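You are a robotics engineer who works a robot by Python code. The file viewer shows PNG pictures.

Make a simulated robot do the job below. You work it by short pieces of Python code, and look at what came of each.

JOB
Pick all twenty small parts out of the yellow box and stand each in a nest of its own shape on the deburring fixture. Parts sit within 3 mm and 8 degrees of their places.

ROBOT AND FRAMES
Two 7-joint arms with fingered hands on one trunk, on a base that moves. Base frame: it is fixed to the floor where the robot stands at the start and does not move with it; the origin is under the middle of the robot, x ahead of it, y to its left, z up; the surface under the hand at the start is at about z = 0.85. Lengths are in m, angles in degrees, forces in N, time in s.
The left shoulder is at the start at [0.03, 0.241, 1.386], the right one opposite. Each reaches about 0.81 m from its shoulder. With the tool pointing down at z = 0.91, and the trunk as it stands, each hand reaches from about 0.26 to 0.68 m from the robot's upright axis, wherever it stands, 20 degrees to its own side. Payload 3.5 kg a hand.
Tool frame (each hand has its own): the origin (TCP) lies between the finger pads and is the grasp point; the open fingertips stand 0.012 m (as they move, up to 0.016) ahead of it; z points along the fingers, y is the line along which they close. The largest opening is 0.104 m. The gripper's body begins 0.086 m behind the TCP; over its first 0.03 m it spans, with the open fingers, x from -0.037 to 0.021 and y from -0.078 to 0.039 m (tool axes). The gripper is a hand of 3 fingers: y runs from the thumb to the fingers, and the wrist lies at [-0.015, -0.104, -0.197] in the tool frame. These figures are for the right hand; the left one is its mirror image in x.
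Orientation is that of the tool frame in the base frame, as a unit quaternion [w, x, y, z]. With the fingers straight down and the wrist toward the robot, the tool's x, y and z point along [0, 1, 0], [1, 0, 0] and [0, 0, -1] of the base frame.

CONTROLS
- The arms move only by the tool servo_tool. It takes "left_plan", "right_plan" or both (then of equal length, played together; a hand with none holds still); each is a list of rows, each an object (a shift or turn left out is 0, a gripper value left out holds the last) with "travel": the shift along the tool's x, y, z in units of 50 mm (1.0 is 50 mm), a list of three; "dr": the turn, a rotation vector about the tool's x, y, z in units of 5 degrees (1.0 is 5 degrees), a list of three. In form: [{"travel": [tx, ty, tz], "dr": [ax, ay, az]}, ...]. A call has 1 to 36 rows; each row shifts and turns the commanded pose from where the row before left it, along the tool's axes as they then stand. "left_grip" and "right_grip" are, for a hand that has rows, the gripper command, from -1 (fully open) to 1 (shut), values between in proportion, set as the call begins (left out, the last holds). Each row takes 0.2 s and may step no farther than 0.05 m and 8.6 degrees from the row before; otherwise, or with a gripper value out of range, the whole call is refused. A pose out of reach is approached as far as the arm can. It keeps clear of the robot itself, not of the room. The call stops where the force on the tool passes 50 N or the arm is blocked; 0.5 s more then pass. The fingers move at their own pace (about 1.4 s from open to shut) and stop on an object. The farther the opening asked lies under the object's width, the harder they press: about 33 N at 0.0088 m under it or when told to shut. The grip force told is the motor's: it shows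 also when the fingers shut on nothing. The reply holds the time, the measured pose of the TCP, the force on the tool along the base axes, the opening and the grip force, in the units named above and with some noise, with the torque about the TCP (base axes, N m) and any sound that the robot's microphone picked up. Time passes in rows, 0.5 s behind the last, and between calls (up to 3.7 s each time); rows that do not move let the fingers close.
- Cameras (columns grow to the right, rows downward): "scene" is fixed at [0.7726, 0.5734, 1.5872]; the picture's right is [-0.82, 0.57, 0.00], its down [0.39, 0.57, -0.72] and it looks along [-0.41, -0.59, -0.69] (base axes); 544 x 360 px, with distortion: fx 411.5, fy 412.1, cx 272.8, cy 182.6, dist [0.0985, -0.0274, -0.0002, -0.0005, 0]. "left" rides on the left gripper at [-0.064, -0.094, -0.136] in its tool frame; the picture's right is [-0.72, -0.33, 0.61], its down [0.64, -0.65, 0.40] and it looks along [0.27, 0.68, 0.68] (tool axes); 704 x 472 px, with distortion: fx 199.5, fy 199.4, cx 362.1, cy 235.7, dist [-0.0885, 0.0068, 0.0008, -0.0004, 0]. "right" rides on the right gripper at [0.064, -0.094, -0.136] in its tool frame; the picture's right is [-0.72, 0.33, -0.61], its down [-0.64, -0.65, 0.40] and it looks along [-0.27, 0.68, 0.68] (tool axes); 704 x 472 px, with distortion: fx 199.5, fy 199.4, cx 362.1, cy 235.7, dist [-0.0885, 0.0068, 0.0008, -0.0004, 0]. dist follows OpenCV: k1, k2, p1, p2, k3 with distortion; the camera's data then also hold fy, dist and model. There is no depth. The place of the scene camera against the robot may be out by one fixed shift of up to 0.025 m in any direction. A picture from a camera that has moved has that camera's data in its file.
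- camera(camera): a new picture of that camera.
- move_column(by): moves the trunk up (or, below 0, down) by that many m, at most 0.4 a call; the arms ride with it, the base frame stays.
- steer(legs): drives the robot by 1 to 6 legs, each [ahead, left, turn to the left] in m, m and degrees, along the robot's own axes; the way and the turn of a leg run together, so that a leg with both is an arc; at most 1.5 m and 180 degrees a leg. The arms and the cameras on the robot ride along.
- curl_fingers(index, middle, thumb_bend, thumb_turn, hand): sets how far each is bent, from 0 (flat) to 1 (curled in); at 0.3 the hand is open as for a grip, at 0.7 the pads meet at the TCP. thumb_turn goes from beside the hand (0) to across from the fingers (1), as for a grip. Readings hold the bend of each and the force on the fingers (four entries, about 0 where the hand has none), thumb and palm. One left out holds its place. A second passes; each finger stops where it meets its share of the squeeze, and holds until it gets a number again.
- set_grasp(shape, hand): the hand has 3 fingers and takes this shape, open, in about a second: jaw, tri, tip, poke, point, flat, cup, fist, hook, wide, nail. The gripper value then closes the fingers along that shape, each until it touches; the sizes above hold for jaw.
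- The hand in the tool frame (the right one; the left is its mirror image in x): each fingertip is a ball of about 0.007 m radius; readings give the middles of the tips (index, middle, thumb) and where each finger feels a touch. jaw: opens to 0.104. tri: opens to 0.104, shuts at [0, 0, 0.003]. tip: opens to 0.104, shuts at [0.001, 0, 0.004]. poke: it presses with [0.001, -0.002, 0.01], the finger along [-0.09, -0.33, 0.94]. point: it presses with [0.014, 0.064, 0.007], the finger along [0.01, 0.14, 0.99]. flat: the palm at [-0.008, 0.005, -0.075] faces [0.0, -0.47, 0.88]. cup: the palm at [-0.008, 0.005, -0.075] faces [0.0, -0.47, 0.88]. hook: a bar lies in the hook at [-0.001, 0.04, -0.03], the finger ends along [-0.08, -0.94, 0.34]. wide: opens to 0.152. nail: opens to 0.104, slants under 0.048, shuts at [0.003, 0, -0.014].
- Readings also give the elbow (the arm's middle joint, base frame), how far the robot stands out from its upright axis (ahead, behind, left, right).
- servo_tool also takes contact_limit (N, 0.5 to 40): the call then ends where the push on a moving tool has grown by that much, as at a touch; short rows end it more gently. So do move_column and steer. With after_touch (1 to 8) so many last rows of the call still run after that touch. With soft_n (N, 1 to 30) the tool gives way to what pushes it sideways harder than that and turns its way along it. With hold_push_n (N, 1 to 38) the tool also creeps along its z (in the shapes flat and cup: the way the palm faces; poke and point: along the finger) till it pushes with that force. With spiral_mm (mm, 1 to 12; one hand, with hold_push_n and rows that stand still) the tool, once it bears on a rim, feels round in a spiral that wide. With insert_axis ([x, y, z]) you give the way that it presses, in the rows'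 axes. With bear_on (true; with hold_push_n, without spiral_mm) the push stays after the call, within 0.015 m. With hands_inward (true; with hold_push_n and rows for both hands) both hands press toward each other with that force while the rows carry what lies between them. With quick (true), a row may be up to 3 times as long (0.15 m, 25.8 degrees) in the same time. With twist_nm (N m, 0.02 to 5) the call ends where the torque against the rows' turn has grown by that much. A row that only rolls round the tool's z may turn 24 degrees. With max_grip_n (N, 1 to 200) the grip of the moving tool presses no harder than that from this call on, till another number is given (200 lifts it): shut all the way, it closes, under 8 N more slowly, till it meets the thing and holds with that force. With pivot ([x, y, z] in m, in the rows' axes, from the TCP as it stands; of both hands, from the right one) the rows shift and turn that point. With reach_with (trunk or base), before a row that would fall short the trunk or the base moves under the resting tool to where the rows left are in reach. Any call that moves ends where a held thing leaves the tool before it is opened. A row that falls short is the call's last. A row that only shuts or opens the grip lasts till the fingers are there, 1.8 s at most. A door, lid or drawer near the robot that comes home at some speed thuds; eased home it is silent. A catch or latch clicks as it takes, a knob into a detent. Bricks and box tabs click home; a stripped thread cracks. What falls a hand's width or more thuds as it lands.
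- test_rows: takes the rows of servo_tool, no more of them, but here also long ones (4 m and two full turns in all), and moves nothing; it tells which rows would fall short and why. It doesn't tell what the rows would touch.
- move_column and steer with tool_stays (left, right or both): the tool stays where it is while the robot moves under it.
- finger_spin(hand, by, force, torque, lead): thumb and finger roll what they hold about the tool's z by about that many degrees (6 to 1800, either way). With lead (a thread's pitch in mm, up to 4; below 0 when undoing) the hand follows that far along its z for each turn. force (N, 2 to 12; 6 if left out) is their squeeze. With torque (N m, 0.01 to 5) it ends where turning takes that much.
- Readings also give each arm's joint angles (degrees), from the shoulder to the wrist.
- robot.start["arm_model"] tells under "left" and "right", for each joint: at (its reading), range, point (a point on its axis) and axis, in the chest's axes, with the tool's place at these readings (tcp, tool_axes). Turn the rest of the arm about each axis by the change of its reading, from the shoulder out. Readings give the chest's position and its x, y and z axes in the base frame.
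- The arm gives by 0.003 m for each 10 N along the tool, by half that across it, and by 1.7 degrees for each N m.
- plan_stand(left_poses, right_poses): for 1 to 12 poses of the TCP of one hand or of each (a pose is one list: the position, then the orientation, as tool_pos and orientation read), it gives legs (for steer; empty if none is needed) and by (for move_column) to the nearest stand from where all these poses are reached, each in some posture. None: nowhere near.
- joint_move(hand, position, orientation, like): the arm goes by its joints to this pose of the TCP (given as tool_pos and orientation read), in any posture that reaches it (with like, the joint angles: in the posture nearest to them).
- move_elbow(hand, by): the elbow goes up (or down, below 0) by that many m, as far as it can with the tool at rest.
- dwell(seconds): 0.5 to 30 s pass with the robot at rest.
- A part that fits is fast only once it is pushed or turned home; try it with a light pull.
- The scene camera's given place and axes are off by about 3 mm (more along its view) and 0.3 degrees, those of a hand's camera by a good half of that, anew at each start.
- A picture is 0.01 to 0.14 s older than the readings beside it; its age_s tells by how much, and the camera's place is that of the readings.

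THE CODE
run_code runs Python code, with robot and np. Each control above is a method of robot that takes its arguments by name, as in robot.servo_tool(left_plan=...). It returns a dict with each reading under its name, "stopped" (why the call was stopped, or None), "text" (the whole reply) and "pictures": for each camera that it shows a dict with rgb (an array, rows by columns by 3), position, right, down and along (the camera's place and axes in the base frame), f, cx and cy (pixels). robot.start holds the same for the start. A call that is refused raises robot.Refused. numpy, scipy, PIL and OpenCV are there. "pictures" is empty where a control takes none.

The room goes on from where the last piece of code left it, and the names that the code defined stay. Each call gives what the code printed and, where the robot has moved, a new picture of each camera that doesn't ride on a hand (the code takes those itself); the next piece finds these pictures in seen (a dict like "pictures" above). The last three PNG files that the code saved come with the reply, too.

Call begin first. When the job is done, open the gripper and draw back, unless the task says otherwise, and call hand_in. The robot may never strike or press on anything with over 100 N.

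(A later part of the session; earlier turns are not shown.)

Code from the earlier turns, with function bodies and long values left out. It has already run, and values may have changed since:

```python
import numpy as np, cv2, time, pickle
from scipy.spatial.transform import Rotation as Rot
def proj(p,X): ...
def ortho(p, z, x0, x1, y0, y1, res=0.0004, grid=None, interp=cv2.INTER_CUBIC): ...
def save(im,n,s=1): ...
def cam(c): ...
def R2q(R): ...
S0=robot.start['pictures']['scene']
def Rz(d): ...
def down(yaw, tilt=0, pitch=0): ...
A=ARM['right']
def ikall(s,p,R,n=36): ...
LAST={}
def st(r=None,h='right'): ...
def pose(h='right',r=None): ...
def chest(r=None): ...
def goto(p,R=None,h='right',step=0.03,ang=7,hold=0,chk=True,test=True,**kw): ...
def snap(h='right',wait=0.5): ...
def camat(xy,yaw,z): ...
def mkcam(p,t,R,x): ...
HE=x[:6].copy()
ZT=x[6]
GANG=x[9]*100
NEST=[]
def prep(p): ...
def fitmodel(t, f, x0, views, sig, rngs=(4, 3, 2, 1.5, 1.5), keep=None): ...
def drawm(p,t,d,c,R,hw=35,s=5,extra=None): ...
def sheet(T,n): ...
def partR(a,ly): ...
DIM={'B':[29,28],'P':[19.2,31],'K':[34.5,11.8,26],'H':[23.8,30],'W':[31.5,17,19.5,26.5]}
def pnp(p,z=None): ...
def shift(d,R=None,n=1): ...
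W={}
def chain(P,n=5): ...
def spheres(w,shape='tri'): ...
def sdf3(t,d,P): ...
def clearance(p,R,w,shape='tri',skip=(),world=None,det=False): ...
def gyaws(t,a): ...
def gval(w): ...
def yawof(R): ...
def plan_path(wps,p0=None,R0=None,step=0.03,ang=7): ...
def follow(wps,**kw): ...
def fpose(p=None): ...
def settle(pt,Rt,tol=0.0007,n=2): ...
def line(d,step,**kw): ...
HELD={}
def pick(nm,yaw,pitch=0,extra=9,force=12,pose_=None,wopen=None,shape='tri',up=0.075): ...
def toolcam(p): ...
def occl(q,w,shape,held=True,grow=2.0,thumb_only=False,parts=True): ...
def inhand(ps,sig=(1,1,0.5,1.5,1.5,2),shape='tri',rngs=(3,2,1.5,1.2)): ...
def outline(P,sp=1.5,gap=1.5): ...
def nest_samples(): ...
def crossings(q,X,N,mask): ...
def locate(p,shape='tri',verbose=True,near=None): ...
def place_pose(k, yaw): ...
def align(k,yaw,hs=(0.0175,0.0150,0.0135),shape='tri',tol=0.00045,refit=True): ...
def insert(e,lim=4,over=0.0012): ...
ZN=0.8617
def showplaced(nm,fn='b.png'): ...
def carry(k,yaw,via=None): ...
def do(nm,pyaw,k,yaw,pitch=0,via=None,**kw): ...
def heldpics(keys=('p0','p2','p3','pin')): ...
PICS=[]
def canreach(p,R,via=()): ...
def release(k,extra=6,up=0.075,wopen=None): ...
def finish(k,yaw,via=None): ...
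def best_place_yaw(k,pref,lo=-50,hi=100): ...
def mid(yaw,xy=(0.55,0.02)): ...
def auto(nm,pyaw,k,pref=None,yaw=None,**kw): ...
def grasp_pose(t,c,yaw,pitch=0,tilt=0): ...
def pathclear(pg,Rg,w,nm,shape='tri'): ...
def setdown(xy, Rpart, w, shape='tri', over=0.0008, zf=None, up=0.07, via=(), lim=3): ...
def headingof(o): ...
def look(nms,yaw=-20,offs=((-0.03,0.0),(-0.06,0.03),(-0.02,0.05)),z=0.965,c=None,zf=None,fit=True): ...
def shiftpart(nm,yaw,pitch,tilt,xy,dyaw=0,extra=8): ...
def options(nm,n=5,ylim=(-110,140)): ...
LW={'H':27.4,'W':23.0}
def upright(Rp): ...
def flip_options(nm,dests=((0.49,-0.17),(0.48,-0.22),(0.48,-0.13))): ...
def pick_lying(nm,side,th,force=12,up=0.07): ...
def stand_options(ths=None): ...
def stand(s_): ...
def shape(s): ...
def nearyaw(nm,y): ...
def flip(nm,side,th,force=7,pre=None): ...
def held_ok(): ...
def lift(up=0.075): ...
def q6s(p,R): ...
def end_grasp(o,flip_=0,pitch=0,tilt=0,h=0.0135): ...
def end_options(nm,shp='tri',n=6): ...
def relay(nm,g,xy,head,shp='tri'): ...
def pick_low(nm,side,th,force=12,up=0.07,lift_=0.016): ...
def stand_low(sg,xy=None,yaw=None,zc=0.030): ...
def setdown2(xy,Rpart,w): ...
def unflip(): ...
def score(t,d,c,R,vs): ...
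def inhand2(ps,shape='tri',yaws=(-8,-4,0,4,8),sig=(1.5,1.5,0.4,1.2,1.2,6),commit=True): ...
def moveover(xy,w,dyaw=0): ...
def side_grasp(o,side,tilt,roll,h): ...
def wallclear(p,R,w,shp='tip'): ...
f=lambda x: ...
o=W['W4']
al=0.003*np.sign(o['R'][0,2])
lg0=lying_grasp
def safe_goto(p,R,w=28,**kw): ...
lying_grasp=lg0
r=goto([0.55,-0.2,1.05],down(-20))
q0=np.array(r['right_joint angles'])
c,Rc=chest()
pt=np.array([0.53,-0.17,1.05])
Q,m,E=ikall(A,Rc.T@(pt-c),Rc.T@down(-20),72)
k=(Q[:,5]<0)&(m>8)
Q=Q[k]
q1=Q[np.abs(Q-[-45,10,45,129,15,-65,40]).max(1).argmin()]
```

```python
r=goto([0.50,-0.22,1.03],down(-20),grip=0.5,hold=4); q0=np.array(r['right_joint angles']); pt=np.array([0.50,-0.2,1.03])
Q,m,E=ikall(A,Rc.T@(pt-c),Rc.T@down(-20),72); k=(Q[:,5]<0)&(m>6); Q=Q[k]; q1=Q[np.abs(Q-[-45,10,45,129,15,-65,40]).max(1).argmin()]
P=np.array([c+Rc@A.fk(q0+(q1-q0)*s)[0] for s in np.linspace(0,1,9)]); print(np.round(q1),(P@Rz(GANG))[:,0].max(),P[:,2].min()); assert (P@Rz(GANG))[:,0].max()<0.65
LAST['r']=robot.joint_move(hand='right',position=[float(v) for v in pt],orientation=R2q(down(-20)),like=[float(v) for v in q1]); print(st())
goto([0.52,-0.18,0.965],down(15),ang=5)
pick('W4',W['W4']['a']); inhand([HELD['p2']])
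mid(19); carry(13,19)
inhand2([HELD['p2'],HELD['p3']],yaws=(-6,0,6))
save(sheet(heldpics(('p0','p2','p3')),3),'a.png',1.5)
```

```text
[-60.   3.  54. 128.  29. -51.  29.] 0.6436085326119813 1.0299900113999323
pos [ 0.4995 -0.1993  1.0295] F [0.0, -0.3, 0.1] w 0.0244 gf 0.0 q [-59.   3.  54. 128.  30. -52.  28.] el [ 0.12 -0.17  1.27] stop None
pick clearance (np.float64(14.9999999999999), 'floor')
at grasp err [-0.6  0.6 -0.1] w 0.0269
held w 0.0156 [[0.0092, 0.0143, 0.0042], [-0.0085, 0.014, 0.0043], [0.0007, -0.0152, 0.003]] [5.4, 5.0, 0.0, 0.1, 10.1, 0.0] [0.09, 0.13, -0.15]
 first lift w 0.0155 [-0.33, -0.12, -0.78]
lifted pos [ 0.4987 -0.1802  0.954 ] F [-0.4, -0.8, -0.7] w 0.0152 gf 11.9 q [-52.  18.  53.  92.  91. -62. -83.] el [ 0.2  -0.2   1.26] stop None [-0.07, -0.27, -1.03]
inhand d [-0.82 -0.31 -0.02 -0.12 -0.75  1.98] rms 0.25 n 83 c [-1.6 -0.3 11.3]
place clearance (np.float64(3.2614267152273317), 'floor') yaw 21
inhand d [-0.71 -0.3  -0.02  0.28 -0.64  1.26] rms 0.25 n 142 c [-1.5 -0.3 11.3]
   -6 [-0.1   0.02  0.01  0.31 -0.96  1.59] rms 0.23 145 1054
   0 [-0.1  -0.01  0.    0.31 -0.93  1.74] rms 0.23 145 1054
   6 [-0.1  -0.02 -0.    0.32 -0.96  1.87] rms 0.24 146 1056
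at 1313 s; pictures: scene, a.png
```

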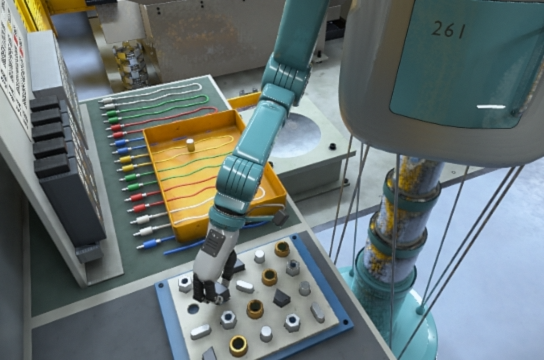

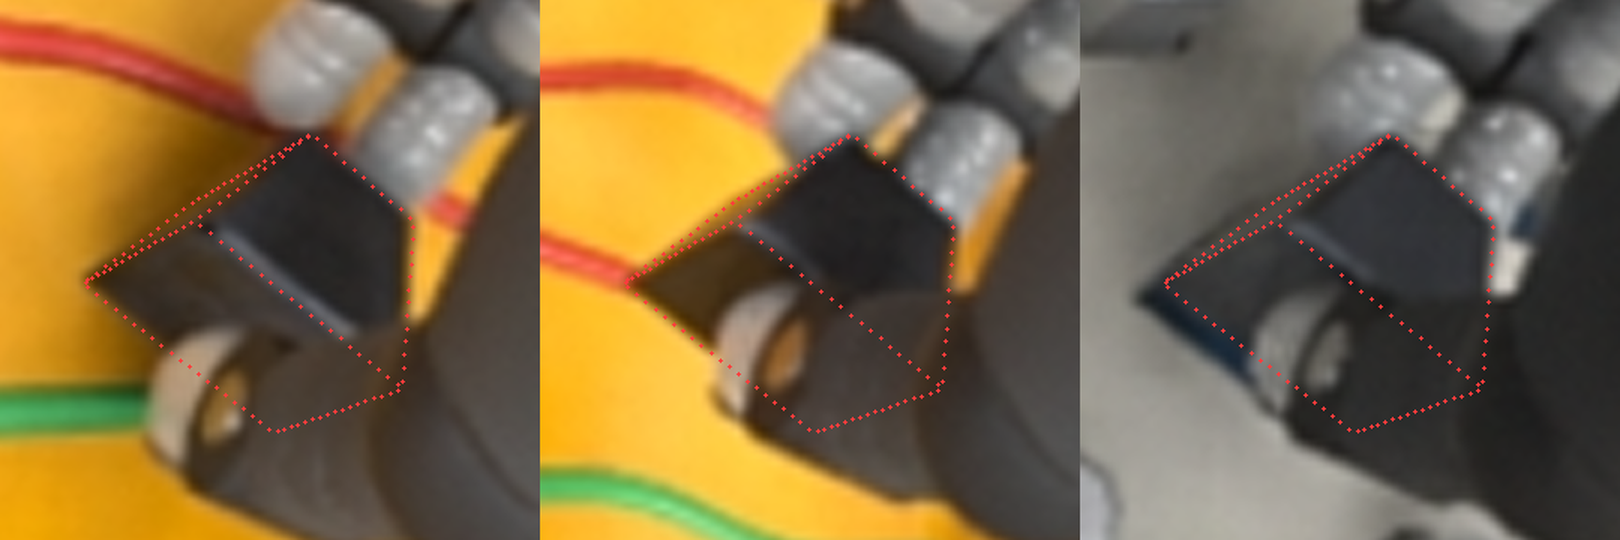

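```python
e=align(13,19); rem=insert(e,over=-0.0006); T1=heldpics(); save(sheet(T1,4),'b.png')
assert rem[2]>-2.8
release(13)
mid(0); 
auto('P1',0,17,pref=20)
save(sheet(T1+PICS[-1],4),'b.png')
```

```text
locate d [-0.3  0.1 -0. ] [-0.    0.   -0.01] n 78 rms 0.18
 align e [  0.6   -0.92 -17.9 ] [ 0.29 -0.52  0.05]
locate d [-0.1 -0.5  0.4] [-0.    0.   -0.01] n 75 rms 0.25
 align e [  0.63   0.13 -14.9 ] [0.15 0.15 0.01]
locate d [-0.3 -0.   0.1] [ 0.    0.   -0.01] n 73 rms 0.25
 align e [ -0.39   0.65 -13.74] [0.17 0.17 0.02]
insert None [0.5, 0.1, -2.1]
locate d [0.  0.1 0.2] [ 0.   -0.   -0.01] n 70 rms 0.20
 left to seat [-0.17 -0.81 -0.94] [0.74, 0.31, -1.0] [4.7, 5.4, 0.0, 0.0, 10.0, 0.1]
open 0.0248 [0.1, 0.0, 0.0, 0.1, 0.0, 0.1] [0.13, -0.27, -0.18]
  [0.1, 0.0, 0.1, 0.0, 0.0, 0.0]
pick clearance (np.float64(15.499999999999845), 'floor')
at grasp err [ 0.   0.6 -0.1] w 0.0279
held w 0.0125 [[0.0087, 0.0109, 0.0037], [-0.0091, 0.0118, 0.0035], [-0.0004, -0.0153, 0.0033]] [6.2, 3.1, 0.1, 0.0, 9.5, 0.1] [-0.1, 0.19, 1.0]
 first lift w 0.0124 [-0.23, -0.09, -0.55]
lifted pos [ 0.4583 -0.2818  0.9537] F [0.1, 0.3, -0.7] w 0.0122 gf 12.1 q [-66.  10.  50.  96.  83. -26. -36.] el [ 0.14 -0.2   1.31] stop None [-0.11, -0.2, -0.58]
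inhand d [ 0.27 -0.5   0.1   0.62 -0.84 -0.08] rms 0.26 n 36 c [-0.3  0.7 10. ]
place clearance (np.float64(3.8157330561879848), 'floor') yaw 20
inhand d [ 0.31 -0.51  0.1   0.57 -0.87 -0.12] rms 0.27 n 66 c [-0.2  0.7 10. ]
locate d [-0.4  0.9 -0.1] [ 0.01  0.   -0.  ] n 64 rms 0.28
 align e [ -0.81   0.11 -18.19] [-0.1  -0.06 -0.07]
locate d [-0.4  1.  -0.1] [ 0.01  0.   -0.  ] n 61 rms 0.25
 align e [  0.16  -0.28 -14.53] [ 0.38  0.04 -0.1 ]
insert None [2.9, 1.7, 0.2]
locate d [-0.2  1.  -0.2] [ 0.01 -0.   -0.01] n 56 rms 0.21
 left to seat [ 0.19 -0.09 -0.75] [2.01, 1.57, 0.12] [9.1, 5.2, 0.0, 0.1, 8.8, 0.1]
open 0.0251 [0.0, 0.0, 0.1, 0.0, 0.0, 0.0] [0.66, 0.49, -0.02]
  [0.1, 0.0, 0.0, 0.1, 0.0, 0.1]
== placed P1 17
at 1358 s; pictures: scene, b.png
```

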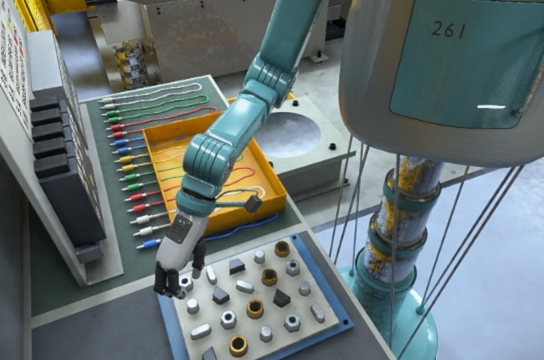

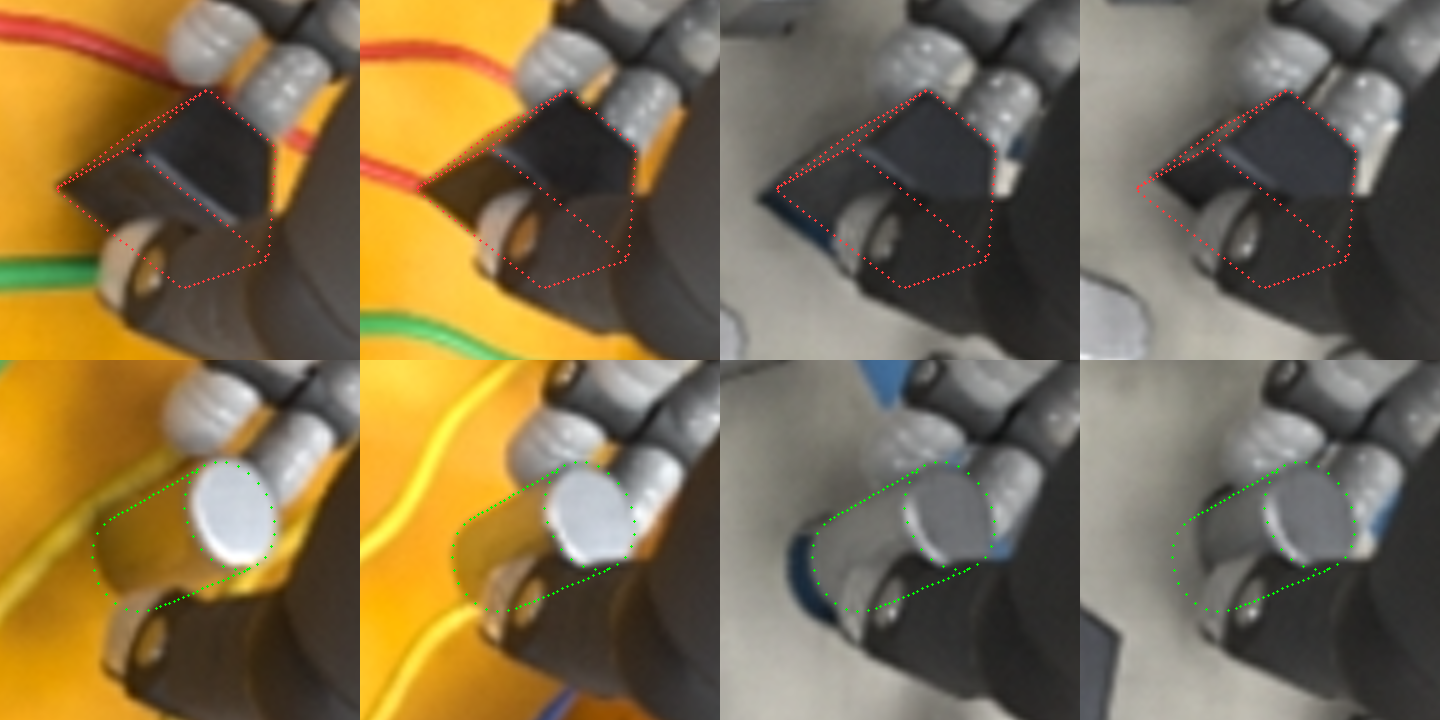

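```python
EV=[]
for xy,yaw,z in [((0.62,0.13),40,0.97),((0.64,0.24),40,0.97),((0.56,0.28),20,0.97),((0.56,0.16),20,0.97),((0.48,0.14),10,0.97),((0.48,0.26),0,0.97),((0.43,0.2),0,0.97)]:
    try:
        goto(camat(xy,yaw,z),down(yaw)); p=snap(); q=mkcam(p,*locate(p,verbose=False),HE); q['mask']=occl(q,p['w']*1000,'tri',held=False,parts=False,grow=3); EV.append(q)
    except RuntimeError as e: print(e)
T=[]
for nm,o in sorted(W.items(),key=lambda a:a[1]['nest']):
    t=o['t']; n=NEST[o['nest']]; c0=np.r_[n['xy'],ZN+DIM[t][-1]/2000]
    vs=[]
    for p in sorted(EV,key=lambda p:np.linalg.norm(p['position'][:2]-c0[:2])):
        u=proj(p,c0)
        if 110<u[0]<600 and 20<u[1]<450 and not p['mask'][int(u[1]),int(u[0])]: vs.append(p)
    vs=vs[:5]
    f=lambda x:(DIM[t],c0+x[:3]/1000,Rot.from_rotvec(np.r_[x[3:5],0],degrees=True).as_matrix()@Rz(n['ang']+x[5]))
    x,e,k,sd=fitmodel(t,f,np.zeros(6),vs,[2,2,3,3,3,6 if t not in 'BP' else 0.01],(3,2,1.5,1.2),keep=lambda X,p:X[:,2]>ZT+0.002)
    print(o['nest'],nm,'dxy %.1f dz %.1f tilt %.1f yaw %.1f'%(np.hypot(*x[:2]),x[2],np.hypot(*x[3:5]),x[5]),len(vs))
    T.append(drawm(vs[1],t,DIM[t],c0,Rz(n['ang']),hw=30,s=4))
save(np.vstack([np.hstack(T[4*i:4*i+4][::-1]) for i in range(5)][::-1]),'a.png')
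save(ortho(EV[-1],0.885,0.40,0.76,0.05,0.37,0.0003),'b.png')
```

```text
0 B1 dxy 0.1 dz 0.7 tilt 1.6 yaw 0.0 3
1 H1 dxy 1.2 dz 0.6 tilt 4.2 yaw 1.6 3
2 P4 dxy 0.8 dz -1.8 tilt 1.6 yaw -0.0 3
3 K1 dxy 0.4 dz -1.8 tilt 0.8 yaw -0.3 2
4 P3 dxy 1.6 dz -2.2 tilt 3.3 yaw -0.0 4
5 B3 dxy 2.3 dz 0.5 tilt 7.7 yaw -0.0 4
6 W1 dxy 1.1 dz 1.8 tilt 2.9 yaw -0.6 5
7 H3 dxy 1.2 dz -0.3 tilt 2.7 yaw 3.7 4
8 W3 dxy 0.3 dz 0.6 tilt 2.9 yaw -0.3 5
9 K2 dxy 1.0 dz -1.7 tilt 2.6 yaw 2.1 5
10 B4 dxy 0.6 dz 0.8 tilt 1.9 yaw 0.0 5
11 P2 dxy 0.6 dz -2.3 tilt 4.2 yaw -0.0 5
12 K4 dxy 0.4 dz -2.7 tilt 1.8 yaw 0.7 4
13 W4 dxy 0.8 dz 1.4 tilt 2.2 yaw -0.6 5
14 H4 dxy 2.0 dz -0.9 tilt 5.6 yaw -0.9 5
15 B2 dxy 0.8 dz -0.5 tilt 1.1 yaw 0.0 5
16 H2 dxy 1.7 dz -0.7 tilt 3.4 yaw 2.4 4
17 P1 dxy 1.6 dz -0.1 tilt 5.1 yaw 0.0 5
18 K3 dxy 1.8 dz -1.9 tilt 2.6 yaw -0.3 5
19 W2 dxy 1.4 dz -0.2 tilt 1.3 yaw 0.8 5
at 1370 s; pictures: scene, a.png, b.png
```

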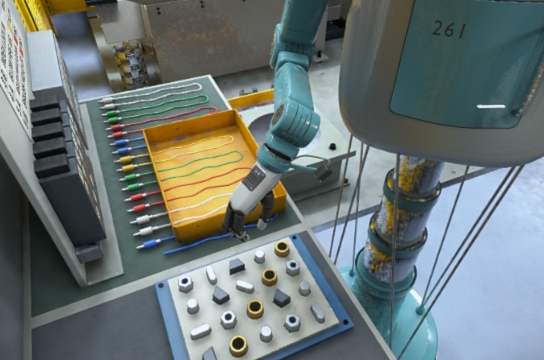

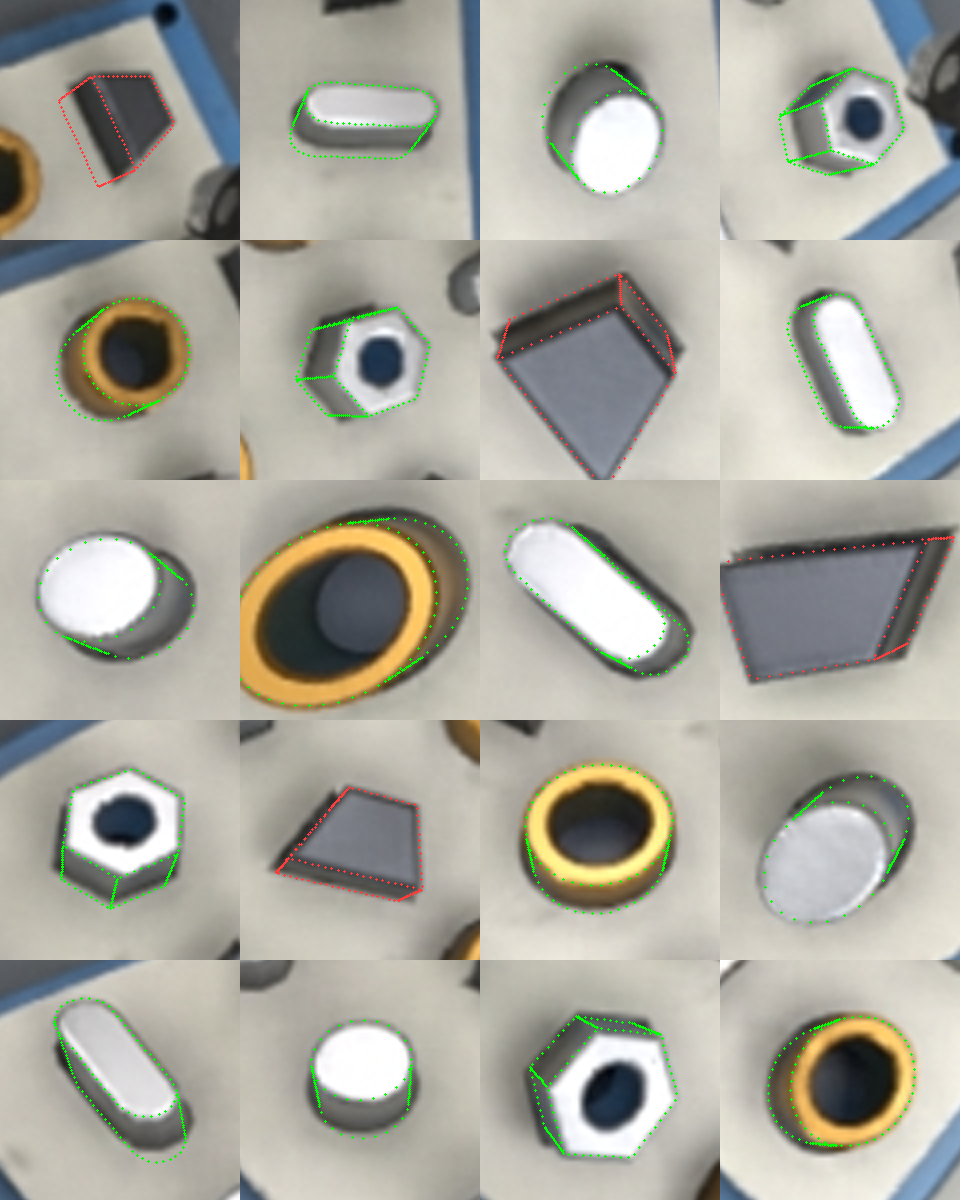

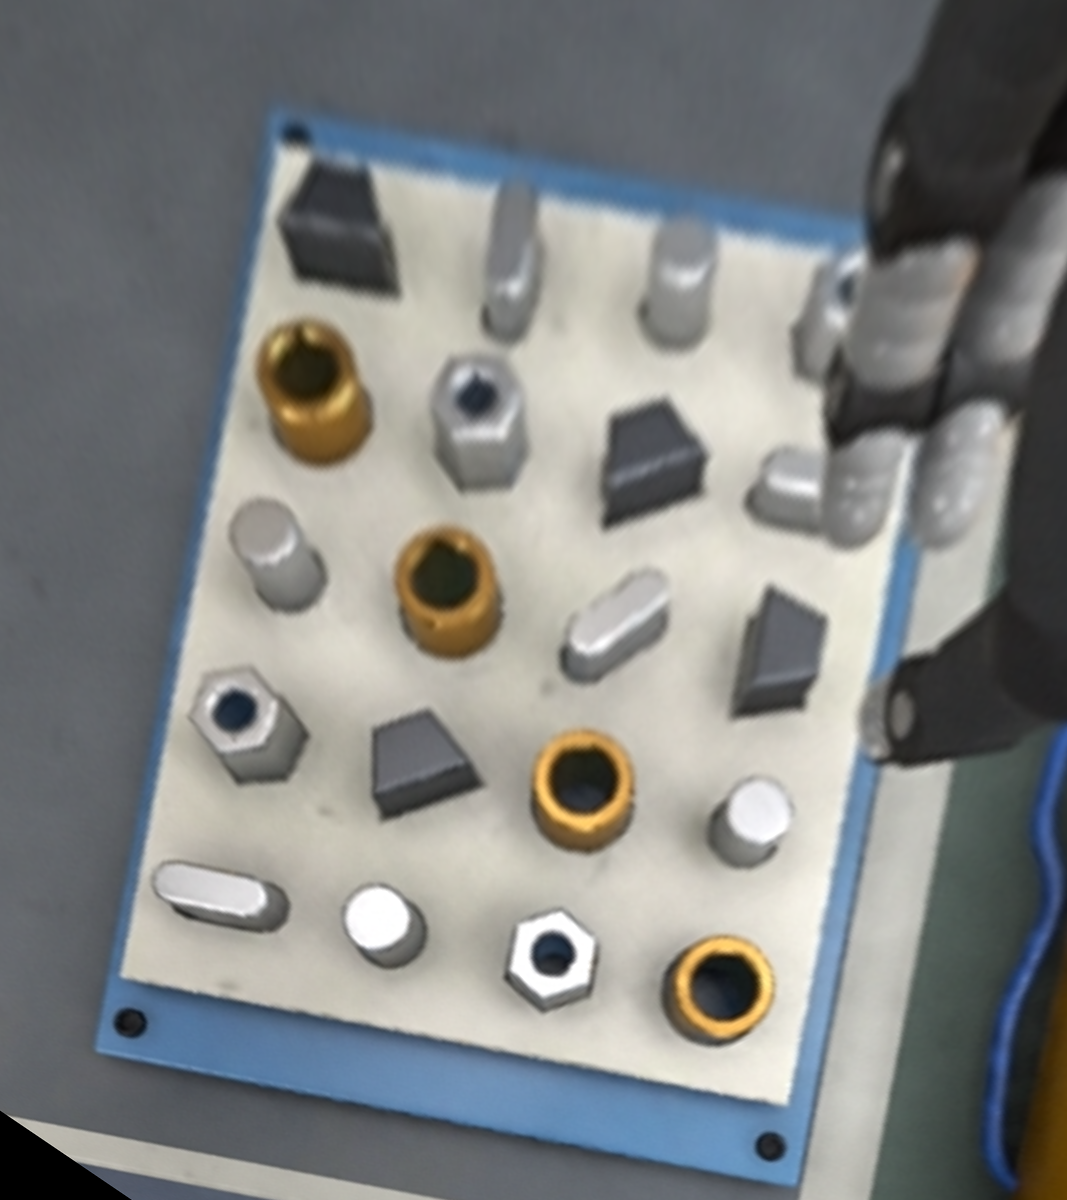

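```python
T=[]
for nm,o in sorted(W.items(),key=lambda a:a[1]['nest']):
    t=o['t']; n=NEST[o['nest']]; c0=np.r_[n['xy'],ZN+DIM[t][-1]/2000]; top=c0+[0,0,DIM[t][-1]/2000]
    vs=[]
    for p in sorted(EV,key=lambda p:np.linalg.norm(p['position'][:2]-c0[:2])):
        u=proj(p,c0)
        if 110<u[0]<600 and 20<u[1]<450 and not p['mask'][int(u[1]),int(u[0])]: vs.append(p)
    vs=vs[:5]
    def f(x):
        R=Rot.from_rotvec(np.r_[x[3:5],0],degrees=True).as_matrix()@Rz(n['ang']+x[5]); return DIM[t],top+x[:3]/1000-R[:,2]*DIM[t][-1]/2000,R
    x,e,k,sd=fitmodel(t,f,np.zeros(6),vs,[2,2,3,.01,.01,6 if t not in 'BP' else 0.01],(2,1.5,1.2),keep=lambda X,p:X[:,2]>X[:,2].max()-0.0005)
    print(o['nest'],nm,'top dx %.1f dy %.1f dz %.1f yaw %.1f'%(*x[:3],x[5]))
    if nm in('B3','H4','P1'): T+=[drawm(q,t,DIM[t],c0,Rz(n['ang']),hw=30,s=5) for q in (vs+vs)[:4]]
save(sheet(T,4),'a.png')
```

```text
0 B1 top dx -0.5 dy -0.4 dz -0.3 yaw 0.0
1 H1 top dx 0.3 dy -0.2 dz -0.0 yaw -0.1
2 P4 top dx -0.5 dy -0.3 dz -1.8 yaw 0.0
3 K1 top dx -0.1 dy 0.2 dz -2.8 yaw -0.4
4 P3 top dx -0.5 dy 0.1 dz -2.2 yaw 0.0
5 B3 top dx -0.1 dy -0.3 dz 0.6 yaw 0.0
6 W1 top dx -0.4 dy -0.4 dz 1.8 yaw -0.1
7 H3 top dx 0.4 dy 0.3 dz 0.0 yaw 3.5
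8 W3 top dx 0.1 dy -0.9 dz 0.4 yaw 0.1
9 K2 top dx 0.2 dy -0.6 dz -1.9 yaw 1.3
10 B4 top dx 0.2 dy 0.4 dz -0.1 yaw -0.0
11 P2 top dx -1.0 dy 0.7 dz -1.1 yaw -0.0
12 K4 top dx 0.2 dy -0.6 dz -2.6 yaw 0.3
13 W4 top dx -0.2 dy 0.5 dz 1.5 yaw -0.4
14 H4 top dx 0.8 dy -0.2 dz -1.0 yaw -0.3
15 B2 top dx 0.3 dy -0.3 dz -0.3 yaw 0.0
16 H2 top dx 1.0 dy -0.2 dz -0.3 yaw 1.2
17 P1 top dx 0.7 dy -0.7 dz -0.6 yaw -0.0
18 K3 top dx 0.5 dy -0.4 dz -2.0 yaw 0.9
19 W2 top dx 1.0 dy 1.3 dz -0.5 yaw 0.5
at 1370 s; pictures: a.png
```

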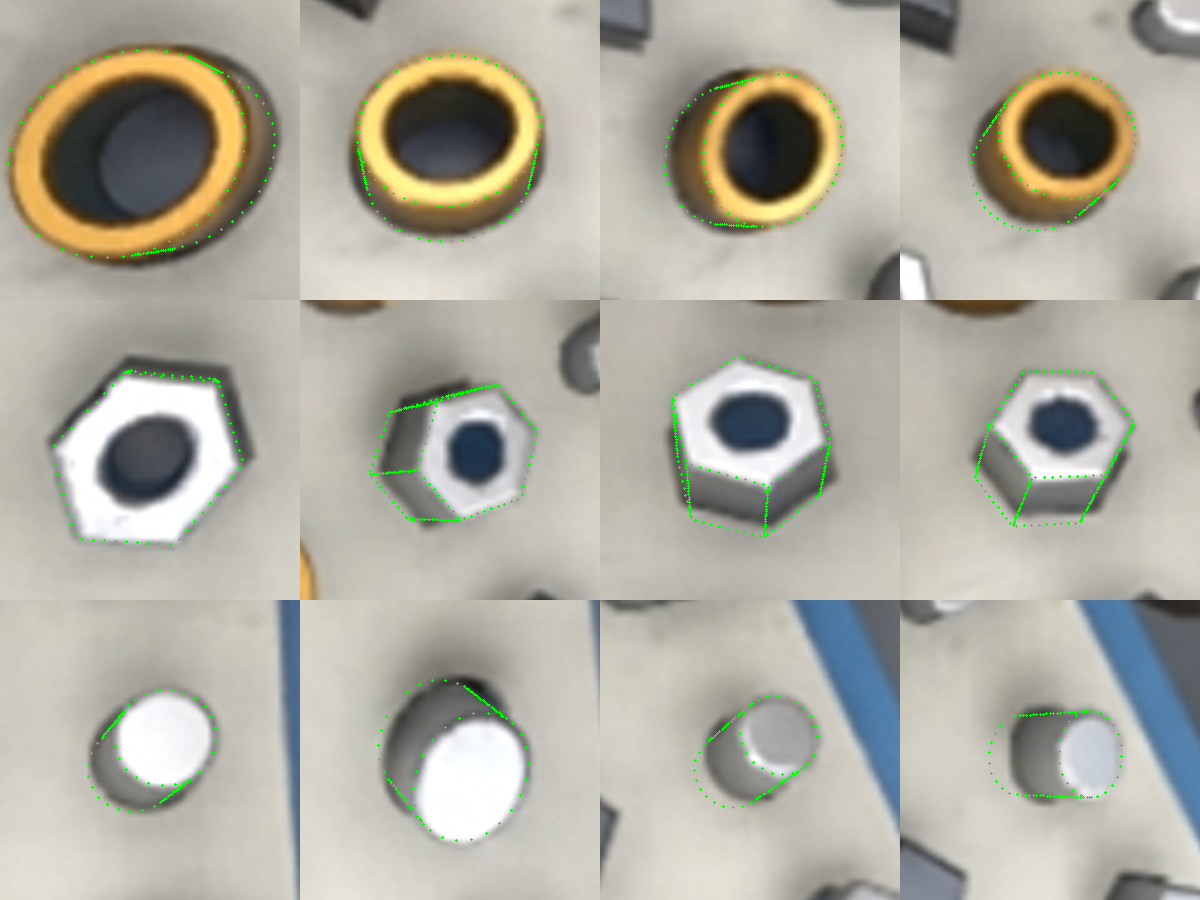

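```python
goto([0.56,0.0,1.0],down(0)); goto([0.56,-0.17,1.06],down(-15),grip=-1,hold=5); pb=snap()
r=robot.move_column(by=0.10); LAST['r']=r
r=robot.steer(legs=[[-0.061,0.051,0]]); LAST['r']=r; print(st(),r['robot x, y, heading'],st(r,'left'))
S1=cam('scene'); save(np.hstack([S0['rgb'][60:,:380],S1['rgb'][60:,:380]]),'a.png',2.2); save(pb['rgb'],'b.png',2)
```

```text
pos [ 0.4798 -0.1683  1.1614] F [0.3, 0.2, 0.1] w 0.0974 gf 0.1 q [-47.  10.  58. 129.  30. -67.  23.] el [ 0.1  -0.17  1.32] stop None [0.0342, 0.1932, 40.0] pos [0.1506 0.6567 1.2675] F [0.3, -0.6, -0.2] w 0.1036 gf 0.1 q [ 16.  52. -18. 134.  36. -89.  44.] el [-0.2   0.62  1.36] stop None
at 1378 s; pictures: scene, a.png, b.png
```

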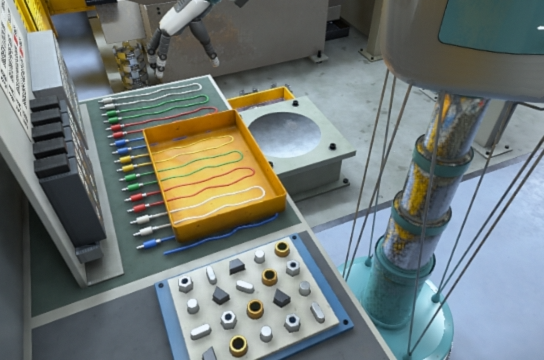

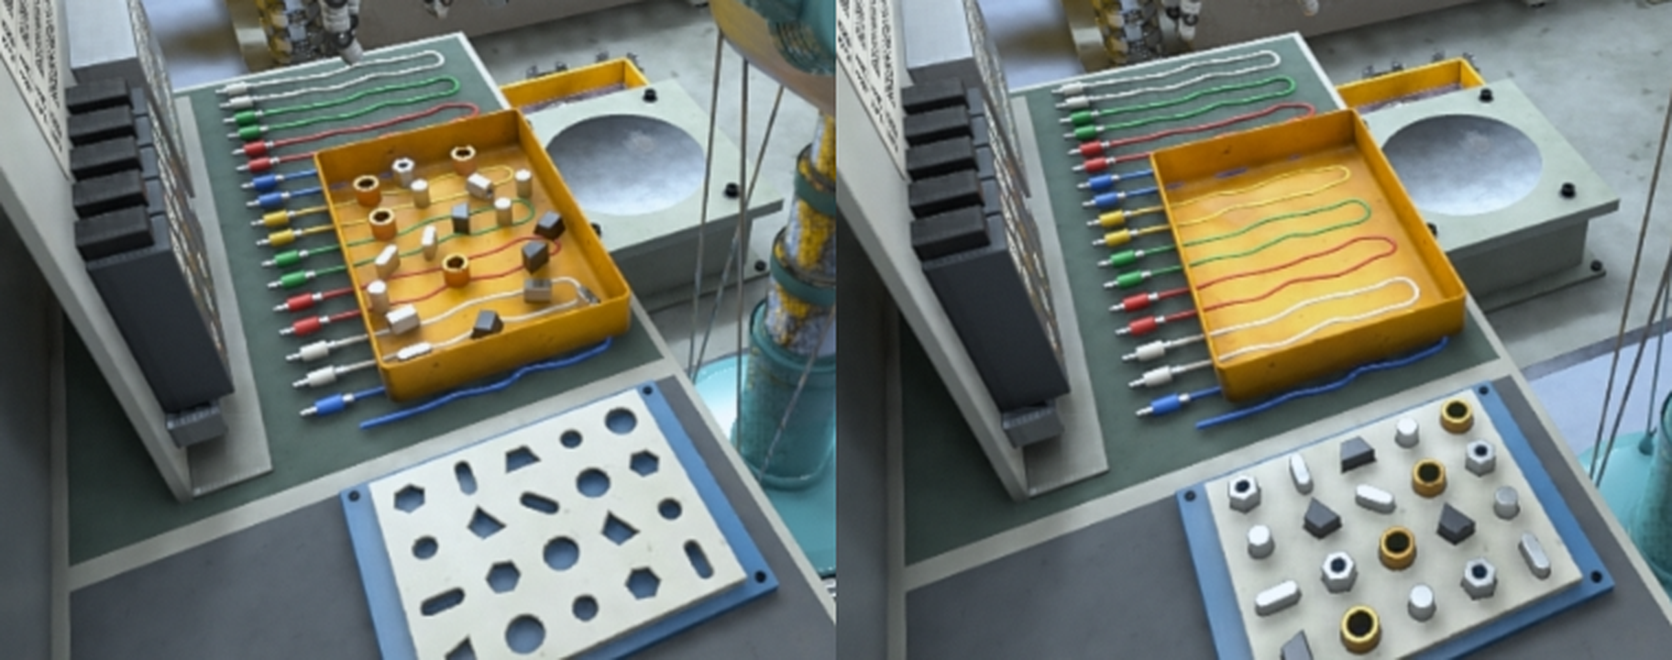

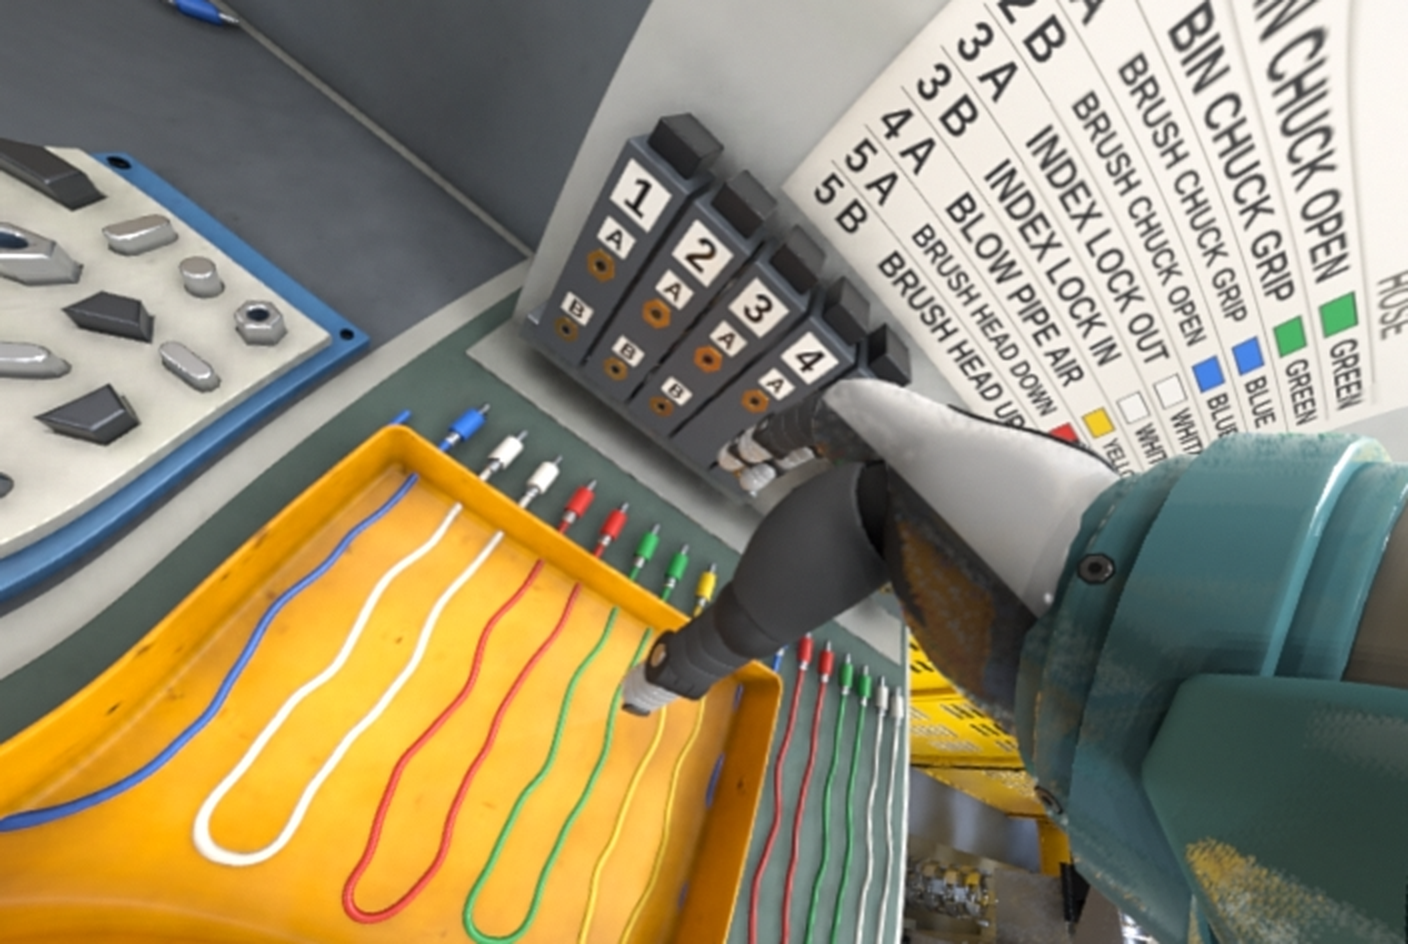

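Request:
hand_in()

```text
Handed in.
```

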